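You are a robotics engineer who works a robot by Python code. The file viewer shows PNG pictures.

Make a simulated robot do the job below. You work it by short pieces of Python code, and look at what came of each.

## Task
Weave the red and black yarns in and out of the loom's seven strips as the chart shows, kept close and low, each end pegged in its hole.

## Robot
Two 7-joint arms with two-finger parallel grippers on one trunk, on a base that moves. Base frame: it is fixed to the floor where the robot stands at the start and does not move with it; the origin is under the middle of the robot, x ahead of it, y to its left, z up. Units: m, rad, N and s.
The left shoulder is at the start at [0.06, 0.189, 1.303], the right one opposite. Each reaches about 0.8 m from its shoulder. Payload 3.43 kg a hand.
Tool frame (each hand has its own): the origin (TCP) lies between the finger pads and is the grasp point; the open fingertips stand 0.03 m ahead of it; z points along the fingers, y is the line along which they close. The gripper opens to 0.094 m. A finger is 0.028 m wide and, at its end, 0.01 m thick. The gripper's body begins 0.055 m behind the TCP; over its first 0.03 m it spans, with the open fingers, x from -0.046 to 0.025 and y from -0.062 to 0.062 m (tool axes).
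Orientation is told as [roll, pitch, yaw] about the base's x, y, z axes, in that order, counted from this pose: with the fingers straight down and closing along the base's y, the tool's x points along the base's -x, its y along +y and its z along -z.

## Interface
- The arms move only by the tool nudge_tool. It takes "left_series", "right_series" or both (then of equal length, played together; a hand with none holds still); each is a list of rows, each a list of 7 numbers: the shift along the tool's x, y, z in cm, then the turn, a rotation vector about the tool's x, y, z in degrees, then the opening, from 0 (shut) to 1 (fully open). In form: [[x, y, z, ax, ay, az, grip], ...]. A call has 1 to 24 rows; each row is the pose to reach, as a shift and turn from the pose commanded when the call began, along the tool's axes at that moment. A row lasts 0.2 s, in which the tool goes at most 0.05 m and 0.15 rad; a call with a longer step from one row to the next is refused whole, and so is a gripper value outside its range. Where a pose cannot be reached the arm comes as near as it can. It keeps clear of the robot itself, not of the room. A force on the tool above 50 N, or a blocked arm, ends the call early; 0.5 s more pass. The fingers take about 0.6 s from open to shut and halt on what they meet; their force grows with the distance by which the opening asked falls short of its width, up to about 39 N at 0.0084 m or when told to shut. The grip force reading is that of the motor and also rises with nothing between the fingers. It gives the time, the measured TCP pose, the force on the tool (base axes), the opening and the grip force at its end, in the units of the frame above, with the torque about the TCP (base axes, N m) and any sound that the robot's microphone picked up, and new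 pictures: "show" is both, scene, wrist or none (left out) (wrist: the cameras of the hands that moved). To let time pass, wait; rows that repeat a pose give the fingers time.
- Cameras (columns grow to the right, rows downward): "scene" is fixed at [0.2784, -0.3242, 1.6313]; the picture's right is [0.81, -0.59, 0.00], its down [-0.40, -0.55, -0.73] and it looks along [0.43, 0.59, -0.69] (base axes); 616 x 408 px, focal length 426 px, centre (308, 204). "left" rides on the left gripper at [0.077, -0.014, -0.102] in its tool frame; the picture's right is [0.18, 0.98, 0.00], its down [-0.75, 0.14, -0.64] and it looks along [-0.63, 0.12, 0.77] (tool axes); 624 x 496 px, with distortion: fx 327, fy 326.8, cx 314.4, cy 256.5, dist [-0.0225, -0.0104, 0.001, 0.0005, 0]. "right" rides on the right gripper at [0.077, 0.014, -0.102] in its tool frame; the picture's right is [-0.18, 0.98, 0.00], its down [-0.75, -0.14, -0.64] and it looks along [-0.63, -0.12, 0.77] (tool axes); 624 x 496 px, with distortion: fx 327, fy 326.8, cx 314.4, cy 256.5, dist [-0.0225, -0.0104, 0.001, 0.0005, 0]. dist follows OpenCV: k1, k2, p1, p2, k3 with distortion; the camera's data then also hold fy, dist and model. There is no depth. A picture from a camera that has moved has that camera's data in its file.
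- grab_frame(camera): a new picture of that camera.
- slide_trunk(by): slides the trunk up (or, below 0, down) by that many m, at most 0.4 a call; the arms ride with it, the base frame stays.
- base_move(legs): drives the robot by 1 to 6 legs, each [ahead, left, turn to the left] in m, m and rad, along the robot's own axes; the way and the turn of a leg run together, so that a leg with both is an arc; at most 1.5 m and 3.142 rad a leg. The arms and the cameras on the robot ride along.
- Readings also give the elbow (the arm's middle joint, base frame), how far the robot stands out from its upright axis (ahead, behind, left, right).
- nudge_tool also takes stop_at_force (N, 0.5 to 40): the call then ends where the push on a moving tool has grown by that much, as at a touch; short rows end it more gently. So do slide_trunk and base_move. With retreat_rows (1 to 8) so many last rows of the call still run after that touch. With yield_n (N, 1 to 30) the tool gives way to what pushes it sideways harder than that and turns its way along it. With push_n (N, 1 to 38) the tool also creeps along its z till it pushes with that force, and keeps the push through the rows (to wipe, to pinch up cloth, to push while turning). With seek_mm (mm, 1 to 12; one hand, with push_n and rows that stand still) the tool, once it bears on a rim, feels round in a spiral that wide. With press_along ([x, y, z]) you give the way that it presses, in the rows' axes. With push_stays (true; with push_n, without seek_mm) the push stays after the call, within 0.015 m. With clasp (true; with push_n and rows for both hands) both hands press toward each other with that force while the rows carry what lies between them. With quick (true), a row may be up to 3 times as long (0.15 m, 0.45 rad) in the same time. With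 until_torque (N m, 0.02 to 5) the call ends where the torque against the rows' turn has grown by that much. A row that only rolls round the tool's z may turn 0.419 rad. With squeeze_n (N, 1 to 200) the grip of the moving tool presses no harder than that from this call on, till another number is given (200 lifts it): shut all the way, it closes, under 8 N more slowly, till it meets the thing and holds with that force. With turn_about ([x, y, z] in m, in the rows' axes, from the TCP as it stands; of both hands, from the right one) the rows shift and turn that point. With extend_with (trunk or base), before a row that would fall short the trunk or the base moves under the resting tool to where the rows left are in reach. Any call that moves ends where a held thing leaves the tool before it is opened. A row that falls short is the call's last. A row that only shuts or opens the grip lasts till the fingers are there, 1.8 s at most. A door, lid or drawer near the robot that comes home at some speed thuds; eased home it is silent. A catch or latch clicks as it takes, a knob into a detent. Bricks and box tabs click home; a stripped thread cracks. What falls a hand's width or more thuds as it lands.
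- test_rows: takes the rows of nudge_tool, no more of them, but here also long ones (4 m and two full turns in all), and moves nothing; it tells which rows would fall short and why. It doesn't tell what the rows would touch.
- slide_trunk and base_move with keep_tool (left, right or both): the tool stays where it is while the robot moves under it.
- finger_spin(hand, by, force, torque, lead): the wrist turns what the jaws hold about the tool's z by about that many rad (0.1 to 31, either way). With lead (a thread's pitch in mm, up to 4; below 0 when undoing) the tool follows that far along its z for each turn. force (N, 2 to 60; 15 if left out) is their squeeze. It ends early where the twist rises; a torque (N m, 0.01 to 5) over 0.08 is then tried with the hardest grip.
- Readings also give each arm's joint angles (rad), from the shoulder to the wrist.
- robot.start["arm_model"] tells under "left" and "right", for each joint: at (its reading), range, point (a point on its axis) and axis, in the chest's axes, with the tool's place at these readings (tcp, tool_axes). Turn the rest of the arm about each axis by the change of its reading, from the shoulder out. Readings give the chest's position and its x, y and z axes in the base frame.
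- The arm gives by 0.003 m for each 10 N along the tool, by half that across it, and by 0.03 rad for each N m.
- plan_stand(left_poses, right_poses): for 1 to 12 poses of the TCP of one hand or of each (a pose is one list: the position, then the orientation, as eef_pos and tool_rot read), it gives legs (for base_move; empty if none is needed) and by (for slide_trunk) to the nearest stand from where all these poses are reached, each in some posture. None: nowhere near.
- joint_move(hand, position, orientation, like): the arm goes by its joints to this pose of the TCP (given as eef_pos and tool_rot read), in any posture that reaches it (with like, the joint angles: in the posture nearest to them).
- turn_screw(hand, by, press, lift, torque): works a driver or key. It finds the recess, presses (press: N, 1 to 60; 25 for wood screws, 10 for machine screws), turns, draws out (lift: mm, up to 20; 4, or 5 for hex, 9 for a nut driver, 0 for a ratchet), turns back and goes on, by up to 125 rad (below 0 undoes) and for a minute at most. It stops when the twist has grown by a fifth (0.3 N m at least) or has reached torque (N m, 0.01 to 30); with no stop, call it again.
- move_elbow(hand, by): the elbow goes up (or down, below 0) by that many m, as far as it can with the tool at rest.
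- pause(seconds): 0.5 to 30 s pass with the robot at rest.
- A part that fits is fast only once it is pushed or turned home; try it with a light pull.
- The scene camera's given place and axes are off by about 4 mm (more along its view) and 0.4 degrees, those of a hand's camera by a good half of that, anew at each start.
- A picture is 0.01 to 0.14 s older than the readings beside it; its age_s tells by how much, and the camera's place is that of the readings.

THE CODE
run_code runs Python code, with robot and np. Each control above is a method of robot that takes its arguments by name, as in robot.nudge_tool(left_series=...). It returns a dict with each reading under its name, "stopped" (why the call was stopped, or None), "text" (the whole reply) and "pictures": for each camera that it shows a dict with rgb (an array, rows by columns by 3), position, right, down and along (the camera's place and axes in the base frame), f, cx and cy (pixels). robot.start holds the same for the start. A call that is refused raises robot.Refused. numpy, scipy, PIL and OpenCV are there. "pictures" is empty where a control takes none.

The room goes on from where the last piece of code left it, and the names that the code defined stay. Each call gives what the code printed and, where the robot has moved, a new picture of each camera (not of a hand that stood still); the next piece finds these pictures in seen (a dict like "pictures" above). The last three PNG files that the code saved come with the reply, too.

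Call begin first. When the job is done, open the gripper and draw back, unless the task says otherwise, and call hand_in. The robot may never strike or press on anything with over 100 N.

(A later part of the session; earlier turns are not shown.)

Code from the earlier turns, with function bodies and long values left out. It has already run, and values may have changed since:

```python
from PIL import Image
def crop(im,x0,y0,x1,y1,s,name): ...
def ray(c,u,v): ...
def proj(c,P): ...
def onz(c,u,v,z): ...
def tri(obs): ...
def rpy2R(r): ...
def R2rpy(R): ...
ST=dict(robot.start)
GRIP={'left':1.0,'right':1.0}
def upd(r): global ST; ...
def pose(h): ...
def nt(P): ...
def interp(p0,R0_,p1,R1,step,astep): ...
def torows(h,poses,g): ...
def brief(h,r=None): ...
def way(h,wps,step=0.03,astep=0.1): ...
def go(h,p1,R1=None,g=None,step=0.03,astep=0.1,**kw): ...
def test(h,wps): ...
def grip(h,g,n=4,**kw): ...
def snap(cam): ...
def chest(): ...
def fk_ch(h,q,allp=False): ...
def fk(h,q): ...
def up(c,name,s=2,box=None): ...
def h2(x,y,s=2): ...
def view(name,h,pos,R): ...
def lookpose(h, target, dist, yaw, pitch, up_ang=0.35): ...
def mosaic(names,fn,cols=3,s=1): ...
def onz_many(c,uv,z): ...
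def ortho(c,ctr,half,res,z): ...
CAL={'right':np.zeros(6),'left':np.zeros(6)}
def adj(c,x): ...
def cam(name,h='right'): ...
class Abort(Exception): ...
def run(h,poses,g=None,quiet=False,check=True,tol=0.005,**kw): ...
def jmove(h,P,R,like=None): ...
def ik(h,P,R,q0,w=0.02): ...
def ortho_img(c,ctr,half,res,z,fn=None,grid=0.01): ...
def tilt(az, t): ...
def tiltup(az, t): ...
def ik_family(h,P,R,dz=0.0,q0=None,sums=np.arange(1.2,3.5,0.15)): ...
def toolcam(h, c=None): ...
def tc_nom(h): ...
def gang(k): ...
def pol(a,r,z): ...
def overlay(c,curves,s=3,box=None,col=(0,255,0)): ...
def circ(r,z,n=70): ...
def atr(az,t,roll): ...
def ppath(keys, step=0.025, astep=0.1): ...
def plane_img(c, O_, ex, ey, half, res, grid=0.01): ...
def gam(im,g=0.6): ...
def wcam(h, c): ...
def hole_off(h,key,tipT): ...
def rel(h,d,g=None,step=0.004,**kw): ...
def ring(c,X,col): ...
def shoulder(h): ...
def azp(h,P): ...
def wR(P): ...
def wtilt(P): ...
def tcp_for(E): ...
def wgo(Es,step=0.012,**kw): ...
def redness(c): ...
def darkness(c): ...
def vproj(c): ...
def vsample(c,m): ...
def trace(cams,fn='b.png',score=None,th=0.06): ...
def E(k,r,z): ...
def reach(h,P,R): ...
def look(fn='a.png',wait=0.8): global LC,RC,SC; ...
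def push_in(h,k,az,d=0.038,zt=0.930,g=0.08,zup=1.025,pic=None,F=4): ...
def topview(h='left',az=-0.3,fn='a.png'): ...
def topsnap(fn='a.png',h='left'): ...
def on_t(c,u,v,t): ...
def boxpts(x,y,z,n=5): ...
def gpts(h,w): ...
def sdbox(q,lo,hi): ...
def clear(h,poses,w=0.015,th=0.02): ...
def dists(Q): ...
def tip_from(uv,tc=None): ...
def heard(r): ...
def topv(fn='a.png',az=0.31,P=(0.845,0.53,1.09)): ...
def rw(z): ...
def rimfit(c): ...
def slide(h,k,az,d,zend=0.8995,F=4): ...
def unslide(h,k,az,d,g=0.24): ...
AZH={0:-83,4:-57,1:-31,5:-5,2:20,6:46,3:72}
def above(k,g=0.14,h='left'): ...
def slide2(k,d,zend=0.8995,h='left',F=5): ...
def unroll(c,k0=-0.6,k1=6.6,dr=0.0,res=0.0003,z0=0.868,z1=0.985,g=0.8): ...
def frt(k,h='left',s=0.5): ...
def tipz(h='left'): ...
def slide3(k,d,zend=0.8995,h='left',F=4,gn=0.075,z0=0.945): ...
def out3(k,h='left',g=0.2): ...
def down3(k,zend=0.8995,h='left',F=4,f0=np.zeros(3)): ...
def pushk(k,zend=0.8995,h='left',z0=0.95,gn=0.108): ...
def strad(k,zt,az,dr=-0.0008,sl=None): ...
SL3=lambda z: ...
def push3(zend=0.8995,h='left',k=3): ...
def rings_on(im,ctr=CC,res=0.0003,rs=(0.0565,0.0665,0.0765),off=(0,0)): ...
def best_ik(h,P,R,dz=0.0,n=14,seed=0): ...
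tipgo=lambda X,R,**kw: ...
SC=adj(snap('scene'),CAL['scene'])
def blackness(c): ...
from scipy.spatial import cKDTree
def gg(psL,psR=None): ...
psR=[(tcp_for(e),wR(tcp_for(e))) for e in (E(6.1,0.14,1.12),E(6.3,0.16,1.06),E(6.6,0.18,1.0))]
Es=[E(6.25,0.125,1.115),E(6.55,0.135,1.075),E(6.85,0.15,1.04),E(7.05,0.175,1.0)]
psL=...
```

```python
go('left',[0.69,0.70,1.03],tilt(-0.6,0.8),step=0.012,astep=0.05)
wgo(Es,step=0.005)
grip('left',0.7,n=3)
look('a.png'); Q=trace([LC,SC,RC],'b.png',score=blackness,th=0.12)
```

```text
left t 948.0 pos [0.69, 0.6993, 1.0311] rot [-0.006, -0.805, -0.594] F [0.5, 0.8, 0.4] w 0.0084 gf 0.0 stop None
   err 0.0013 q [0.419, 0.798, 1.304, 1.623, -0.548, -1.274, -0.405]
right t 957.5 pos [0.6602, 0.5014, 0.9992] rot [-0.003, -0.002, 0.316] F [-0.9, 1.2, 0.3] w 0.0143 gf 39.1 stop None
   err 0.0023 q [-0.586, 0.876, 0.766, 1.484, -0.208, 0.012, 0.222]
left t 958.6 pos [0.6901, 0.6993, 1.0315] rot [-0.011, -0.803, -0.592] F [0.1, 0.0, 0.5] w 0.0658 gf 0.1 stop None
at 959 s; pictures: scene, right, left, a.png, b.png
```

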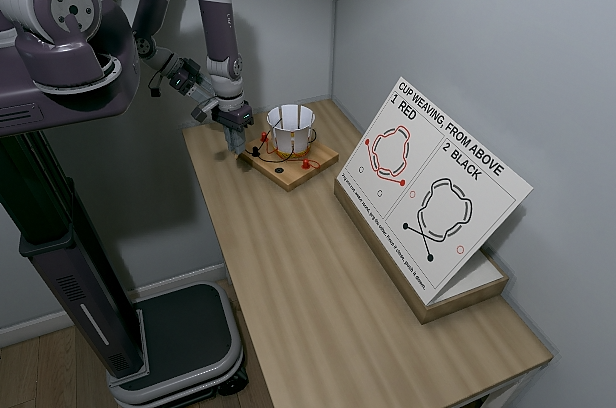

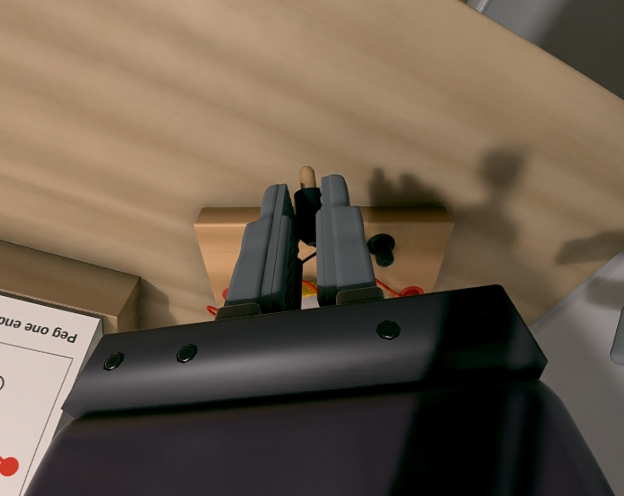

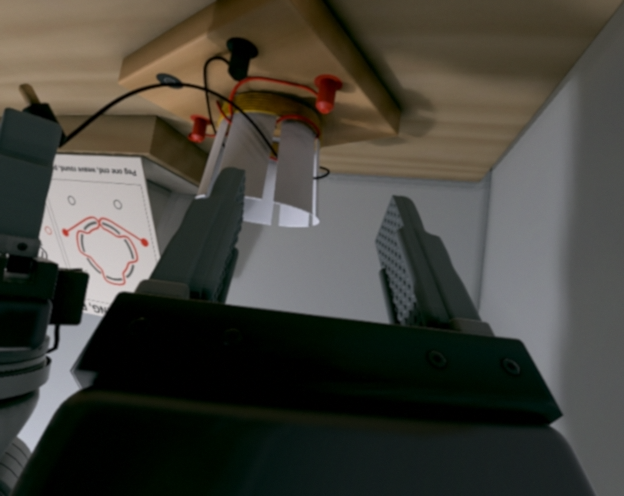

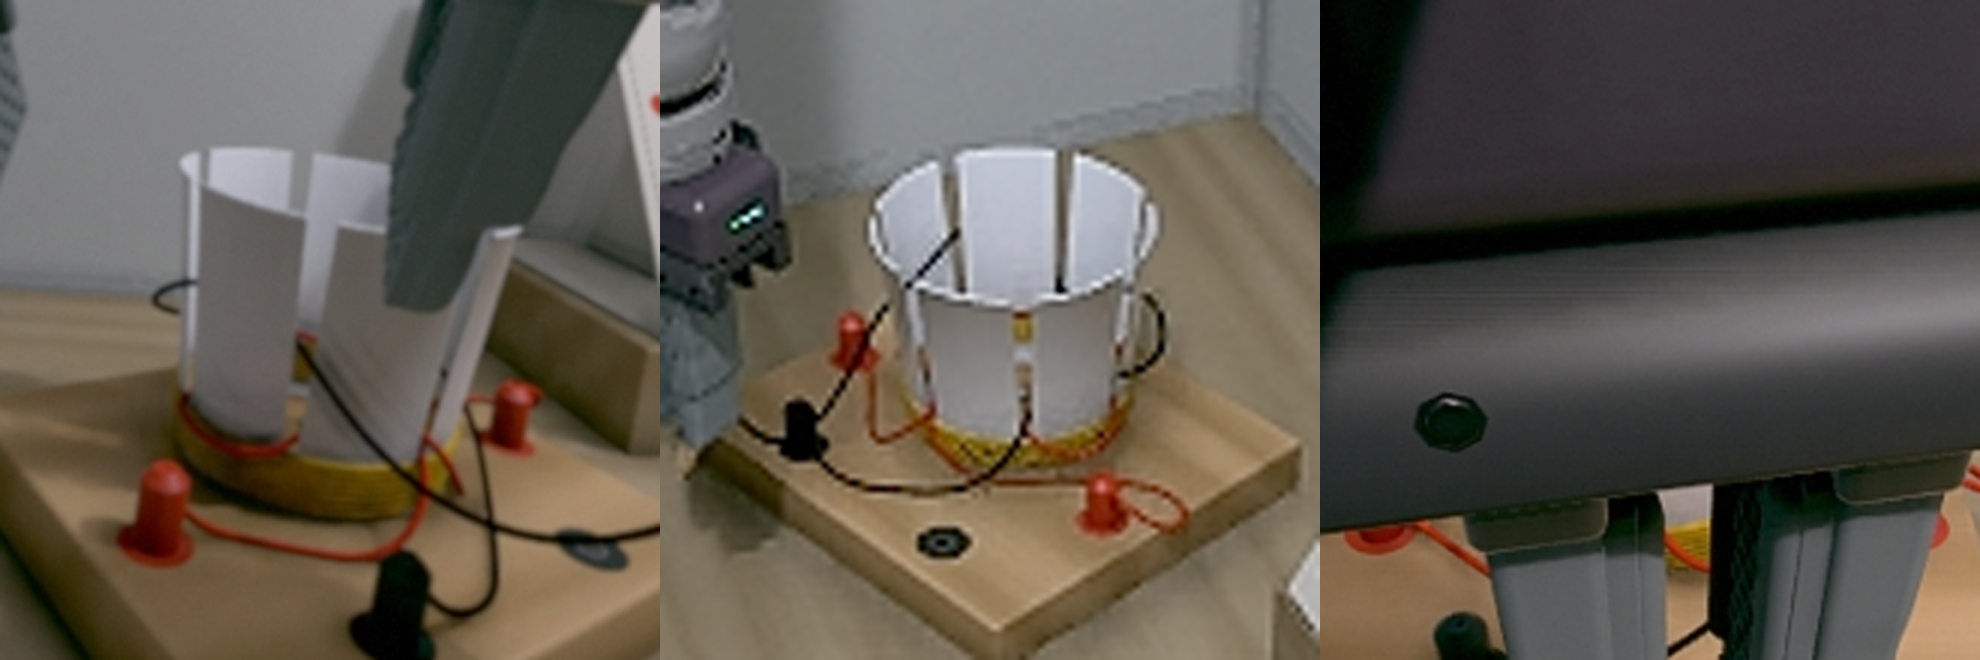

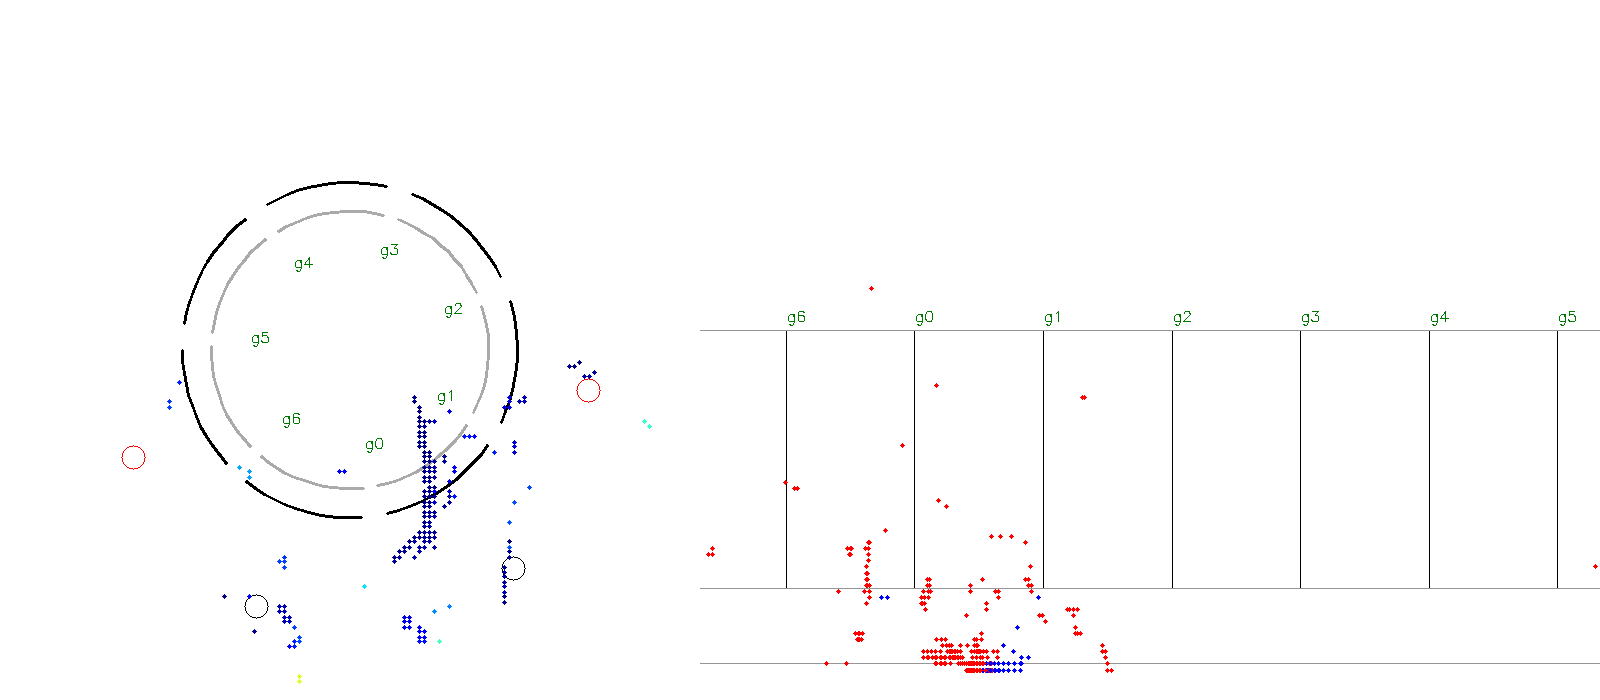

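```python
Pa=np.array([0.76,0.69,1.10]); Pb=np.array([0.85,0.60,1.20])
psL=way('left',[(Pa,tilt(azp('left',Pa),0.6))],0.015,0.06)
for s in np.linspace(0,1,13)[1:]:
    p=Pa+(Pb-Pa)*s; psL.append((p,tilt(azp('left',p),0.6*(1-s))))
print(gg(psL)); clear('left',psL,w=0.066,th=0.06)
run('left',psL)
r=upd(robot.slide_trunk(by=-0.11,keep_tool='right')); print(r['stopped'],chest()[0]); brief('left'); brief('right'); print(ST['right_joint angles'])
im=topsnap('a.png','left')
```

```text
0.06145612207454347
clearances {('wrist', 'wall'): (0.0566, 0)}
left t 964.0 pos [0.8504, 0.599, 1.2005] rot [0.007, 0.001, -0.394] F [0.4, 0.5, -0.1] w 0.0658 gf 0.0 stop None
   err 0.0012 q [-0.143, 0.834, -0.059, 1.801, -0.016, 0.565, 0.023]
None [0.3508 0.5966 1.3108]
left t 966.1 pos [0.8504, 0.5981, 1.0918] rot [0.007, 0.001, -0.394] F [-0.2, 0.0, -0.4] w 0.0658 gf 0.1 stop None
right t 966.1 pos [0.66, 0.5011, 0.9987] rot [-0.002, -0.004, 0.31] F [0.0, -0.3, 0.0] w 0.0143 gf 38.6 stop None
[-0.588, 0.674, 0.459, 1.92, -0.033, 0.086, 0.056]
at 966 s; pictures: scene, left, a.png
```

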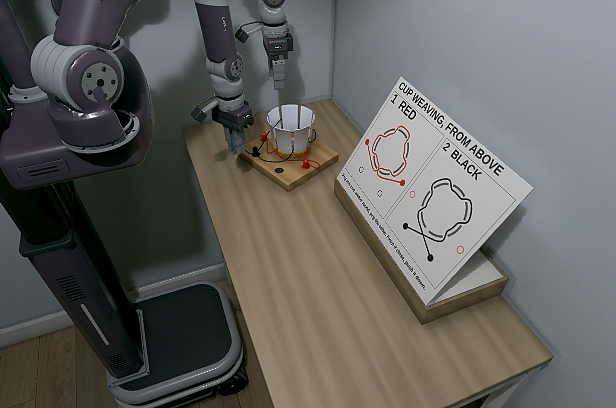

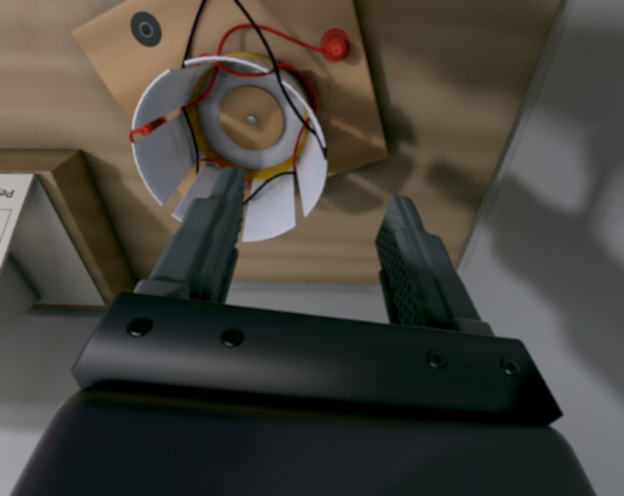

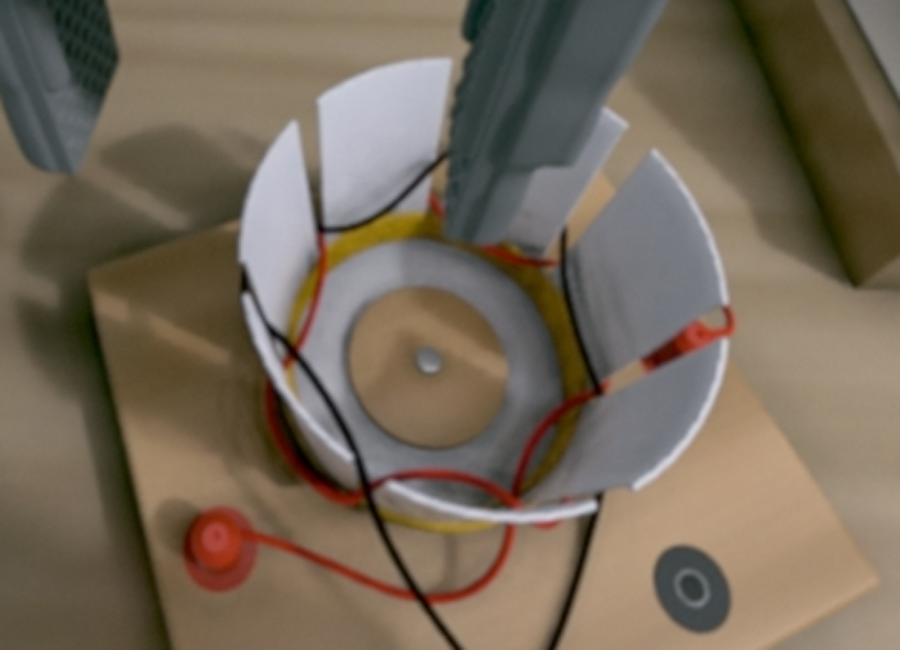

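```python
P0,R0_=pose('right'); P1=np.array([0.645,0.50,0.925]); ps=[]
for s in np.linspace(0,1,17)[1:]:
    p=P0+(P1-P0)*s; ps.append((p,tilt(azp('right',p),0.55*s)))
clear('right',ps,w=0.015,th=0.04)
run('right',ps)
g6=pol(gang(6),0.058,0.91); u=P1-g6; u[2]=0; u/=np.linalg.norm(u); print(u)
t=robot.test_rows(right_series=torows('right',way('right',[P1+u*0.10],0.02),0.0))['text']; print(t)
upd(robot.pause(seconds=0.5)); im=topsnap('a.png','left')
```

```text
clearances {}
right t 970.5 pos [0.6435, 0.5006, 0.9269] rot [-0.001, -0.553, 0.338] F [-0.2, 0.1, -0.5] w 0.0143 gf 39.3 stop None
   err 0.0025 q [-0.606, 0.822, 0.85, 1.881, 0.009, -0.963, 0.002]
[-0.9059 -0.4236  0.    ]
right hand would fall short: row 3, 4, 5 (row 3: the arm would meet the robot's body; short by 0.02 m and 0.0 rad; the last pose is in reach with the trunk moved by 0.1 m; with extend_with the robot looks for a place from which the rows are in reach)
at 971 s; pictures: scene, right, a.png
```

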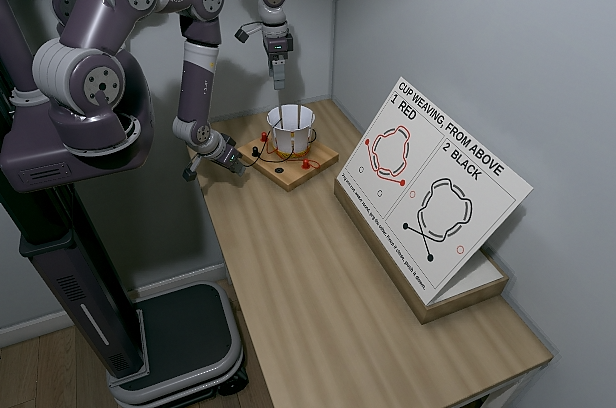

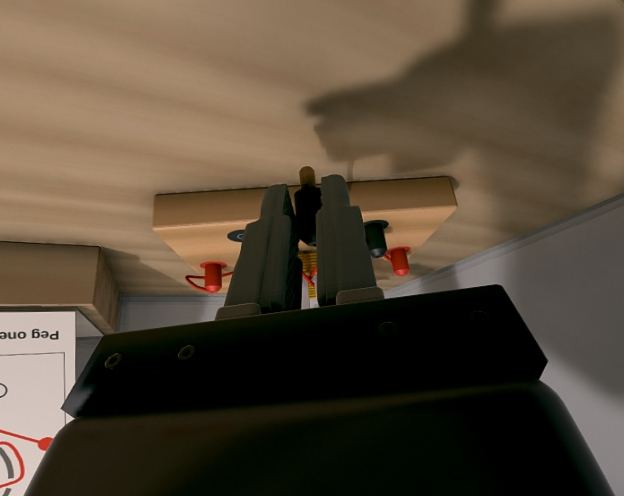

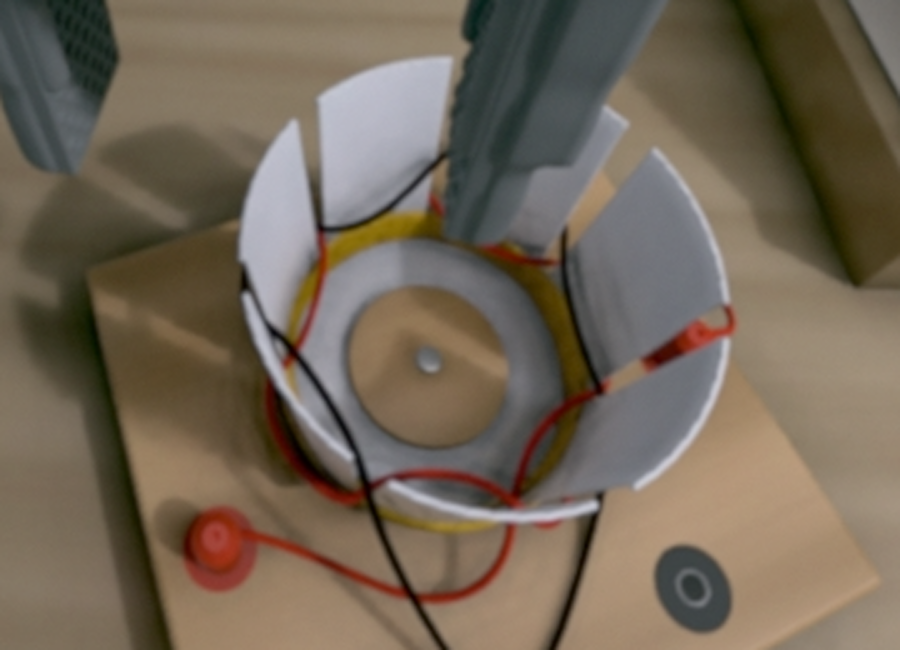

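```python
P0,_=pose('right'); P1=np.array([0.645,0.488,0.922]); ps=[]
for s in np.linspace(0,1,10)[1:]:
    p=P0+(P1-P0)*s; ps.append((p,tilt(azp('right',p),0.55-0.4*s)))
u=P1-g6; u[2]=0; u/=np.linalg.norm(u); print(u,np.degrees(np.arctan2(u[1],u[0])))
ps2=[(P1+u*s,tilt(azp('right',P1+u*s),0.15)) for s in np.arange(0.02,0.141,0.02)]
print(robot.test_rows(right_series=torows('right',ps+ps2,0.0))['text'])
```

```text
[-0.8799 -0.4752  0.    ] -151.624621525888
right hand would fall short: row 16 (row 16: the arm would meet the robot's body; short by 0.017 m and 0.035 rad; the last pose is in reach with the trunk moved by 0.05 m; with extend_with the robot looks for a place from which the rows are in reach)
at 971 s; pictures: scene
```

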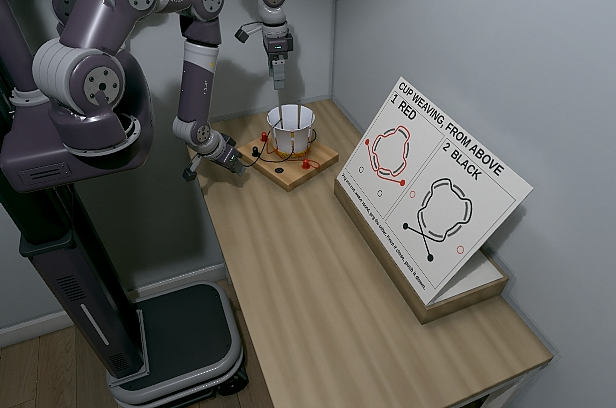

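```python
run('right',ps,quiet=True)
def meanF(h='right',s=0.6):
    upd(robot.pause(seconds=s)); return np.array(ST[h+'_force'])
F0=meanF(s=1.0); print('F0',F0)
def snug(nmax=8,dl=0.008,Fmax=1.8,st=0.0012):
    tot=0
    for i in range(nmax):
        P,R=pose('right'); p=P+u*dl; p[2]=P1[2]
        rows=torows('right',way('right',[(p,tilt(azp('right',p),0.15))],st,0.05),0.0)
        r=upd(robot.nudge_tool(right_series=rows,stop_at_force=3.0)); f=meanF()-F0; tot+=(pose('right')[0]-P)@u
        print('pulled %.4f'%tot,'pull %.1f'%(-f@u),np.round(f,1),'STOP' if r['stopped'] else '')
        if -f@u>Fmax: break
snug()
im=topsnap('a.png','left'); SC=adj(snap('scene'),CAL['scene']); up(SC,'b.png',6,(205,85,345,205))
```

```text
F0 [0.2 0.5 0. ]
pulled 0.0066 pull -1.1 [-0.7 -1.1 -0.1] 
pulled 0.0142 pull 0.1 [ 0.2 -0.2 -0.1] 
pulled 0.0247 pull -0.7 [-0.6 -0.4  0.5] 
pulled 0.0314 pull -1.1 [-0.5 -1.4 -0.2] 
pulled 0.0401 pull -0.5 [-0.3 -0.4 -0.7] 
pulled 0.0488 pull -0.2 [ 0.2 -0.7  0.4] 
pulled 0.0562 pull 0.3 [ 0.6 -0.5 -0.1] 
pulled 0.0623 pull 0.9 [ 1.   0.1 -0.3]
at 994 s; pictures: scene, right, a.png, b.png
```

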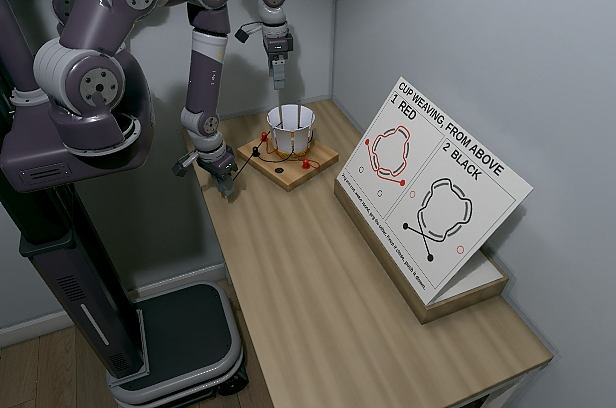

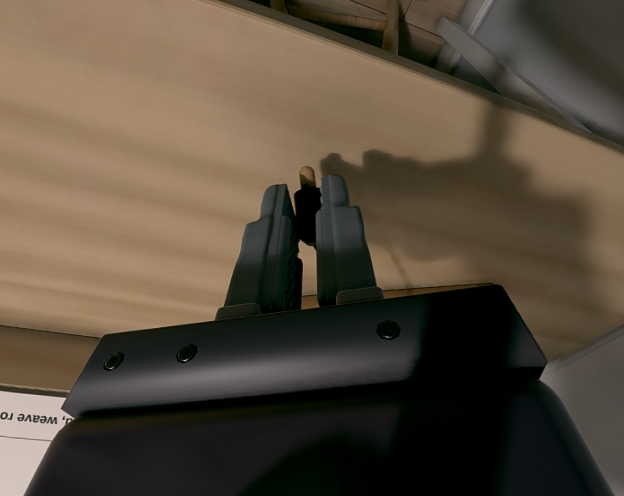

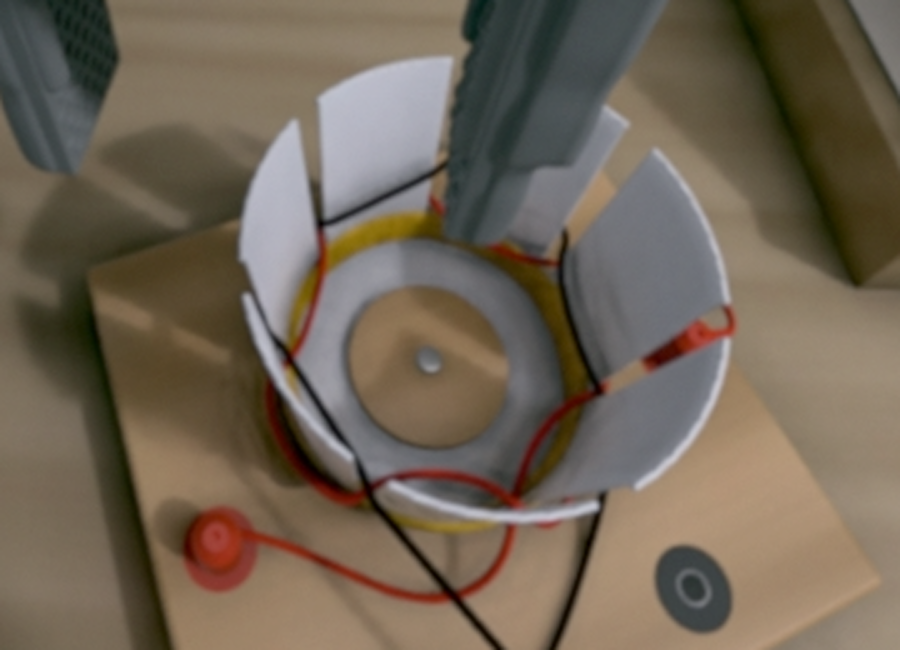

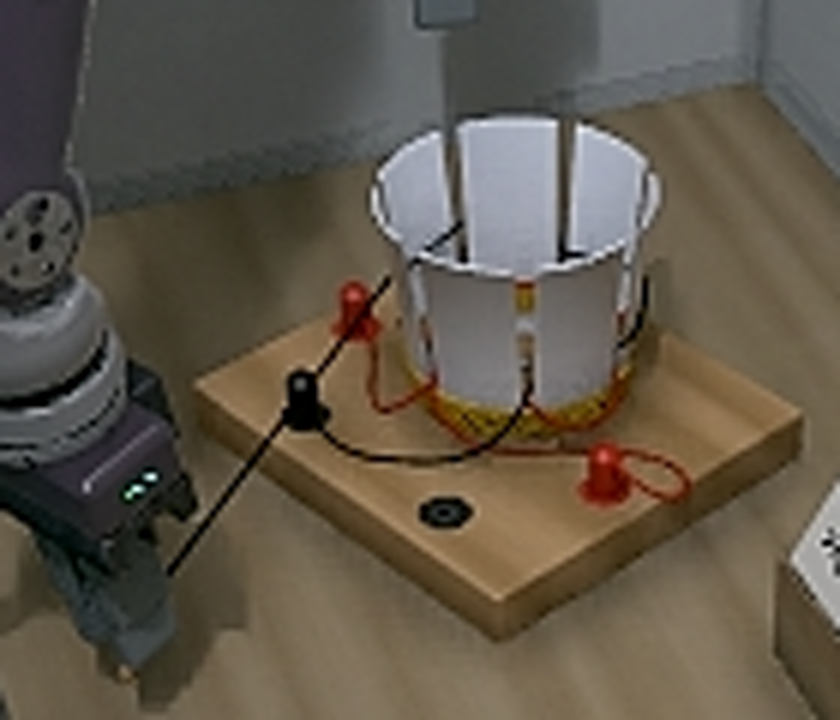

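```python
snug(nmax=4,dl=0.004,Fmax=1.7,st=0.001)
im=topsnap('a.png','left'); SC=adj(snap('scene'),CAL['scene']); up(SC,'b.png',6,(205,85,345,205))
```

```text
pulled 0.0040 pull 1.9 [2.  0.3 0.1]
at 997 s; pictures: scene, right, a.png, b.png
```

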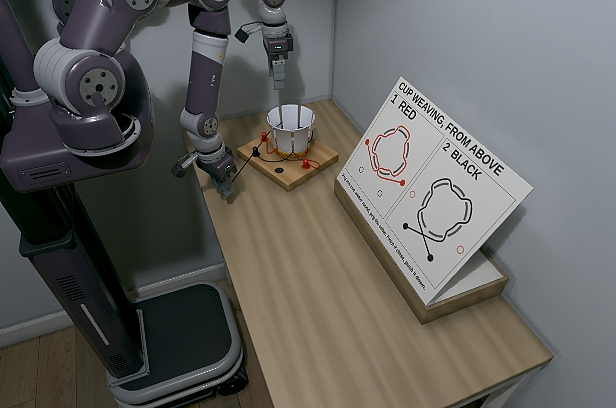

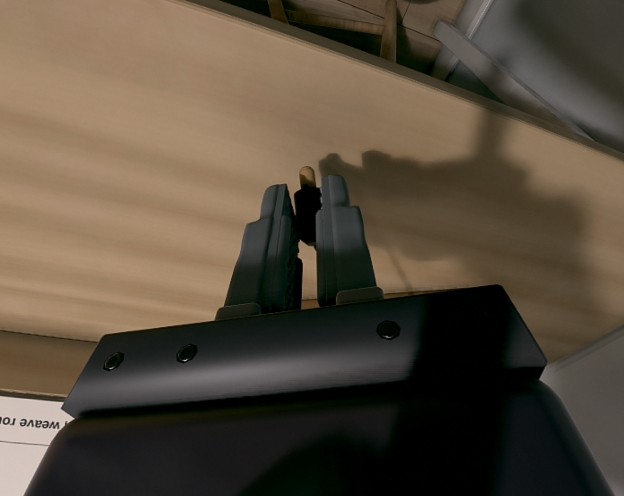

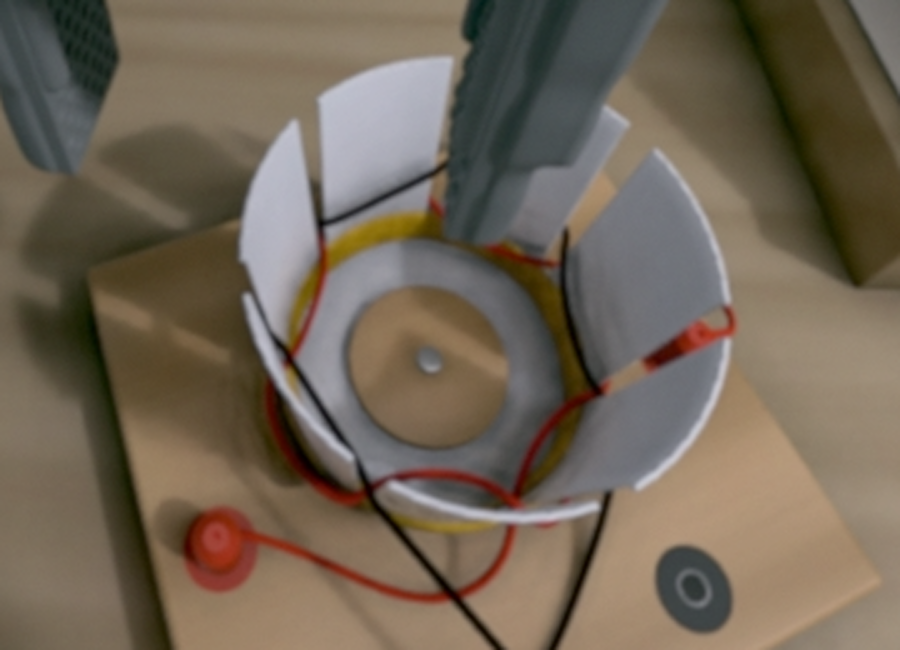

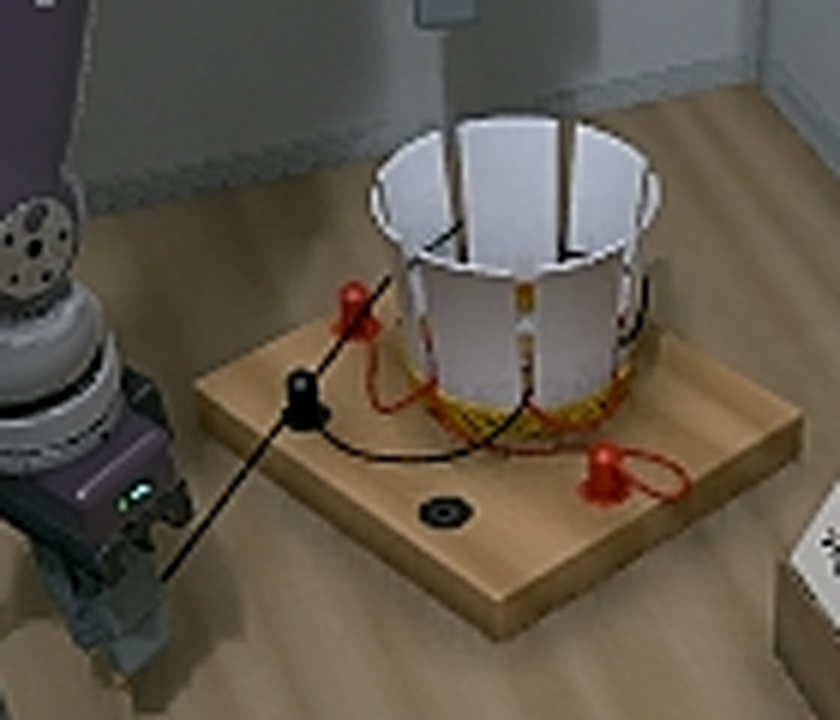

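```python
P,R=pose('right'); go('right',P-u*0.005,R,step=0.002,quiet=True)
pushk(1,zend=0.9025) and pushk(2,zend=0.9025)
upd(robot.pause(seconds=0.5)); im=topsnap('a.png','left'); SC=adj(snap('scene'),CAL['scene']); up(SC,'b.png',6,(205,85,345,205))
```

```text
rimfit [0.0015 0.001  0.    ] 2824.798 pose err [0.0003 0.0016 0.0006] q [-0.464, 1.038, 0.033, 1.517, -0.218, 0.588, 0.386]
g1 e 0.0029 F [-3.1  0.1  0.4]
   F rad,tan,z [-1.6  0.1 -0.5] tipz 0.9465 w 0.01 STOP
   F rad,tan,z [0.3 0.2 1. ] tipz 0.9438 w 0.0098 STOP
   F rad,tan,z [-2.1  0.2 -0.8] tipz 0.9422 w 0.0097 STOP
rimfit [ 0.0005  0.001  -0.002 ] 3394.4595 pose err [ 0.0001 -0.0004 -0.0016] q [-0.374, 1.264, -0.051, 1.105, -0.089, 0.93, 1.056]
g2 e -0.0003 F [-0.4 -0.6 -0.9]
   F rad,tan,z [ 0.2 -0.1  0.3] tipz 0.9370 w 0.0096 
   F rad,tan,z [-0.4  0.1 -0.5] tipz 0.9234 w 0.0096 
   F rad,tan,z [-1.2  0.5 -0.7] tipz 0.9144 w 0.0096 STOP
   F rad,tan,z [ 0.5 -1.2  1. ] tipz 0.9029 w 0.0097
at 1043 s; pictures: scene, right, left, a.png, b.png
```

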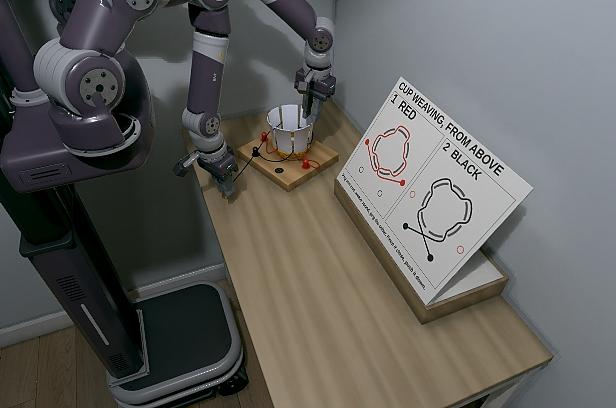

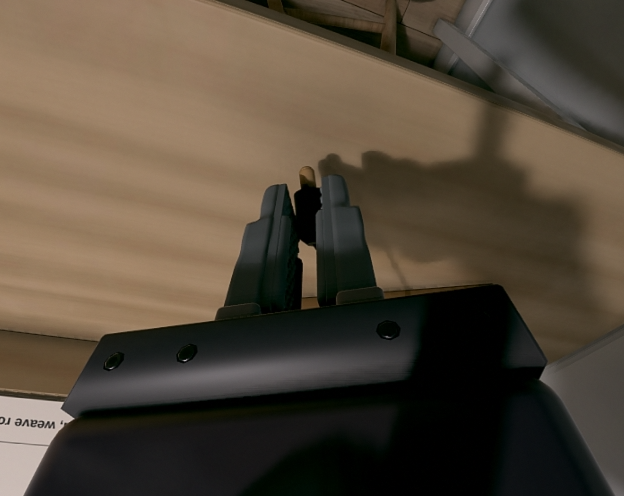

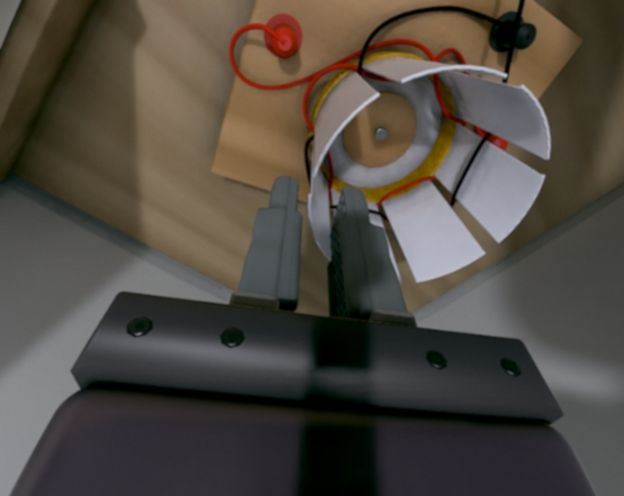

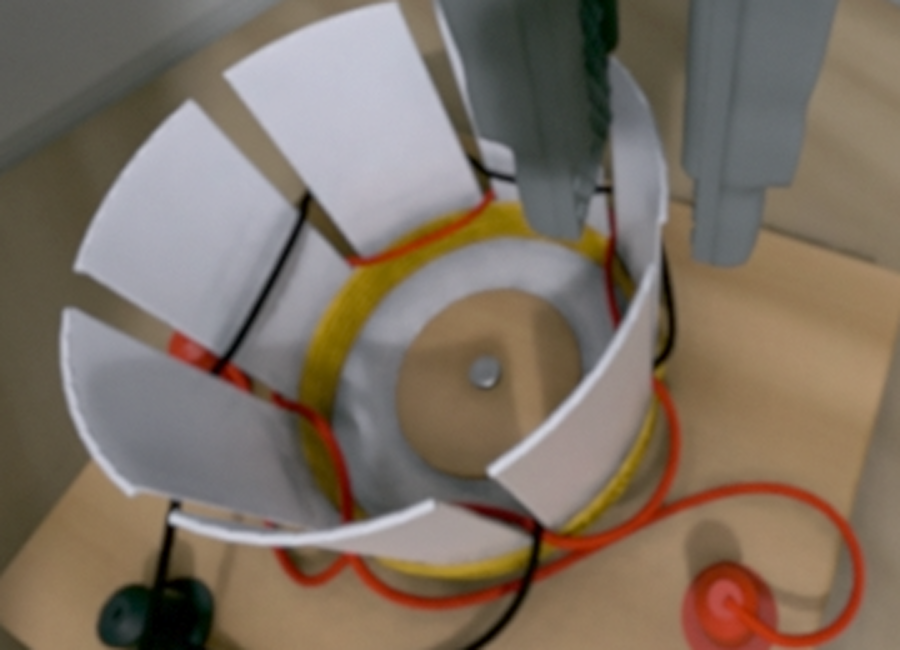

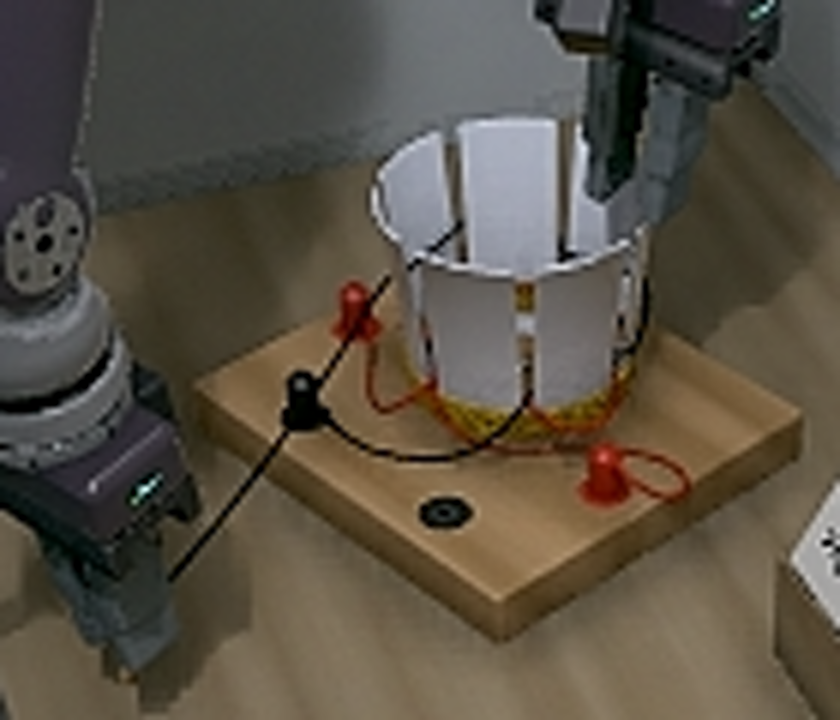

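```python
def down3(k,zend=0.8995,h='left',F=4,f0=np.zeros(3)):
    az=np.radians(AZH[k]); a=gang(k); rad=np.array([np.cos(a),np.sin(a),0])
    dn=strad(k,0.9,az)[1][:,2]; dn=dn/abs(dn[2]); n=0; ns=0; log=[]
    while tipz(h)>zend+0.001 and n<10 and ns<6:
        dz=min(0.014,tipz(h)-zend); n+=1
        P,R=pose(h); rows=torows(h,way(h,[(P+dn*dz,R)],0.002,0.1),GRIP[h])
        r=upd(robot.nudge_tool(**{h+'_series':rows},stop_at_force=F)); ns+=bool(r['stopped'])
        f=frt(k,h)-f0; log.append('%.4f %s%s'%(tipz(h),np.round(f,1),' S' if r['stopped'] else ''))
        if abs(f[0])>0.9: rel(h,rad*np.sign(f[0])*0.0009,quiet=True,check=False)
        if f[2]>3.0 and tipz(h)<0.912: break
    print('   ',' | '.join(log))
def pushk(k,zend=0.8995,h='left',z0=0.95,gn=0.112):
    d,c=above(k,h=h); d[2]=0
    az=np.radians(AZH[k]); a=gang(k); rad=np.array([np.cos(a),np.sin(a),0])
    for z,st in((0.972,0.002),(z0,0.005)):
        P,R=strad(k,z,az); r=go(h,P+d,R,step=st,stop_at_force=3.5,quiet=True)
        if r['stopped']: print('stopped at rim'); return False
    upd(robot.pause(seconds=0.5)); e=(strad(k,tipz(h),az)[0]+d-pose(h)[0])@rad
    if abs(e)>0.001: rel(h,rad*e*0.5,quiet=True,check=False)
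    GRIP[h]=gn; upd(robot.nudge_tool(**{h+'_series':[[0,0,0,0,0,0,gn]]*3}))
    f=frt(k,h); print('g%d'%k,'e %.4f'%e,'F',np.round(f,1))
    if abs(f[0])>0.9: rel(h,rad*np.sign(f[0])*0.001,quiet=True,check=False)
    down3(k,zend,h,F=3.5)
    out3(k,h); return True
def push3(zend=0.8995,h='left',k=3,gn=0.112):
    az=np.radians(AZH[k]); a=gang(k); rad=np.array([np.cos(a),np.sin(a),0])
    P,R=strad(k,1.0,az,sl=0.02); go(h,P+[0,0,0.004],R,g=0.15,step=0.02,quiet=True)
    P,R=strad(k,0.986,az,sl=SL3(0.986)); go(h,P,R,step=0.008,quiet=True); upd(robot.pause(seconds=0.5))
    c=wcam(h,snap(h)); d,s=rimfit(c); d[2]=0; print('rimfit',d,s)
    for z,st in((0.972,0.002),(0.945,0.004),(0.925,0.003)):
        P,R=strad(k,z,az,sl=SL3(z)+(0.004 if z<0.93 else 0)); r=go(h,P+d,R,step=st,astep=0.02,stop_at_force=3.5,quiet=True)
        if z==0.945: GRIP[h]=gn; upd(robot.nudge_tool(**{h+'_series':[[0,0,0,0,0,0,gn]]*3}))
        f=frt(k); print(z,np.round(f,1),'tipz %.4f'%tipz(),'q6',ST[h+'_joint angles'][5])
        if r['stopped'] and z>0.95: return False
        if abs(f[0])>0.9: d=d+rad*np.sign(f[0])*0.0009; rel(h,rad*np.sign(f[0])*0.0009,quiet=True,check=False)
    down3(k,zend,h,F=3.5)
    P,R=pose(h); go(h,P-R[:,2]*0.002,R,g=0.2,quiet=True,check=False)
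    run(h,[(strad(k,z,az,sl=SL3(z))[0]+d,strad(k,z,az,sl=SL3(z))[1]) for z in (0.912,0.925,0.937,0.95,0.962,0.975,0.988,1.002) if z>tipz()],quiet=True)
    return True
ok=push3(zend=0.9025)
if ok:
    go('left',[0.89,0.55,1.04],tilt(0.1,0.05),quiet=True,step=0.02); pushk(4,zend=0.9025)
upd(robot.pause(seconds=0.5)); LC=wcam('left',snap('left')); im=topsnap('a.png','left'); SC=adj(snap('scene'),CAL['scene'])
Image.fromarray(np.vstack([unroll(LC),unroll(SC)])).save('b.png')
```

```text
rimfit [0.001 0.    0.   ] 3684.1104
0.972 [-0.1  0.8 -0.5] tipz 0.9725 q6 0.866
0.945 [0.4 0.1 0. ] tipz 0.9458 q6 0.929
0.925 [-0.2 -0.1  0.8] tipz 0.9243 q6 0.913
    0.9093 [0.4 0.1 0.1] | 0.9082 [ 0.5 -1.  -0.1] S | 0.9035 [-0.   0.8  0.4]
rimfit [-0.001   0.0005 -0.002 ] 4809.072 pose err [-0.0019  0.0006  0.001 ] q [-0.089, 1.08, 0.129, 1.22, 0.143, 0.785, -0.731]
g4 e -0.0014 F [0.  0.  0.7]
    0.9366 [1.4 0.1 0.2] | 0.9212 [0.6 0.  0.5] | 0.9086 [-0.1  0.1 -0.8] | 0.9021 [-0.5  0.7 -1.1]
at 1088 s; pictures: scene, left, a.png, b.png
```

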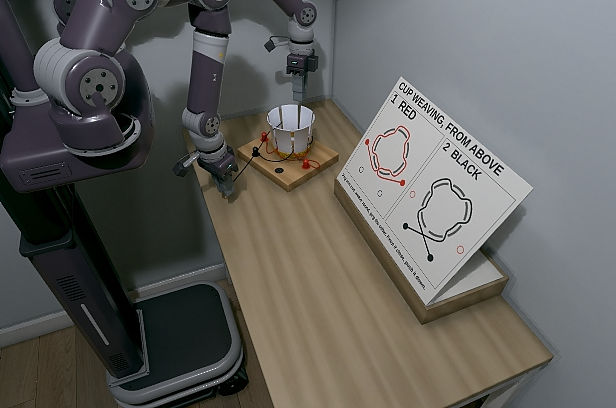

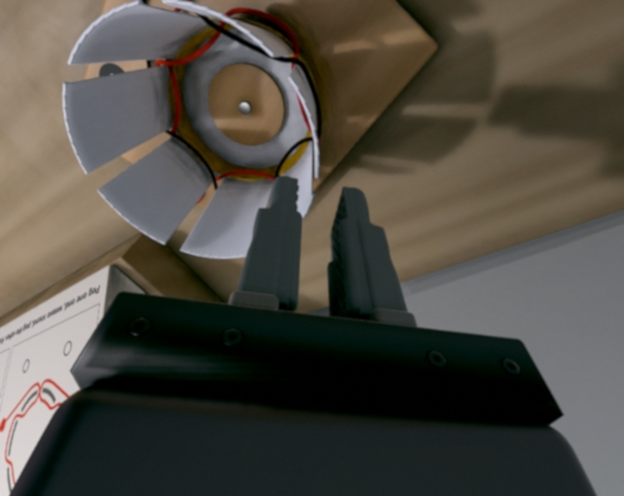

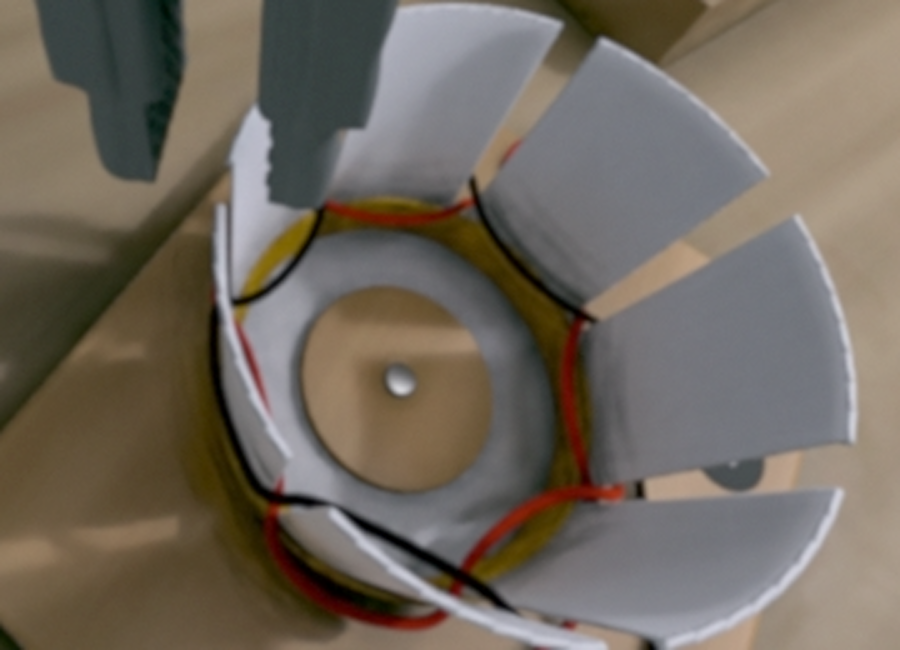

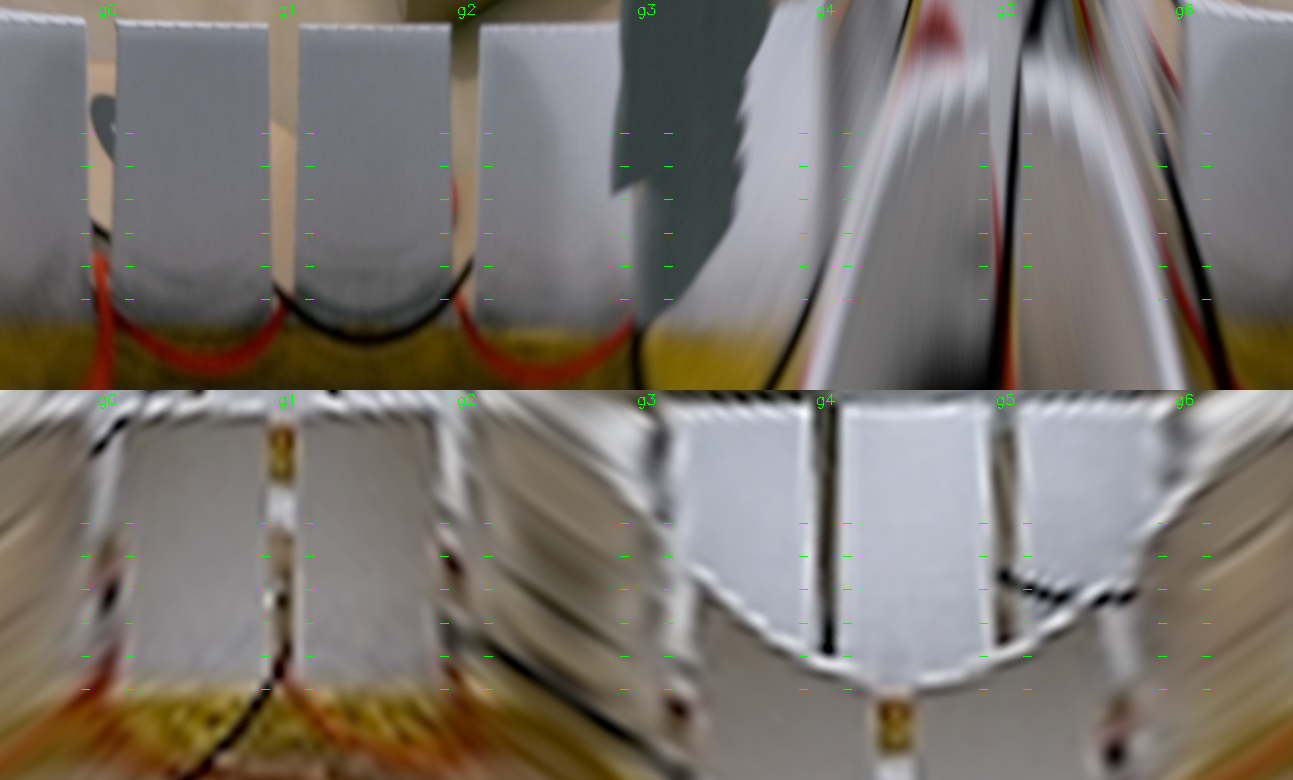

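```python
pushk(5,zend=0.9025) and pushk(6,zend=0.9025)
upd(robot.pause(seconds=0.5)); LC=wcam('left',snap('left')); im=topsnap('a.png','left'); SC=adj(snap('scene'),CAL['scene'])
Image.fromarray(np.vstack([unroll(LC),unroll(SC)])).save('b.png')
```

```text
rimfit [ 0.001 -0.001 -0.002] 4494.983 pose err [ 0.0006 -0.0017  0.0003] q [-0.061, 0.831, 0.304, 1.552, 0.271, 0.442, -0.003]
g5 e 0.0003 F [-0.3 -0.5  0.8]
    0.9372 [-0.5  0.3 -0.4] | 0.9233 [0.8 0.1 0.2] | 0.9101 [ 0.  -0.5  0.4] | 0.9022 [-0.4 -0.7  0.3]
rimfit [ 0.001 -0.001 -0.001] 4243.1357 pose err [ 0.0013  0.0001 -0.0007] q [-0.195, 0.764, 0.323, 1.812, 0.288, 0.129, 0.995]
g6 e -0.0009 F [-0.6 -1.3 -0.1]
    0.9376 [-1.1 -0.2 -0.2] | 0.9232 [-0.3  0.2 -0.6] | 0.9087 [ 0.6  0.3 -1.1] | 0.9023 [0.4 0.1 0.4]
at 1131 s; pictures: scene, left, a.png, b.png
```

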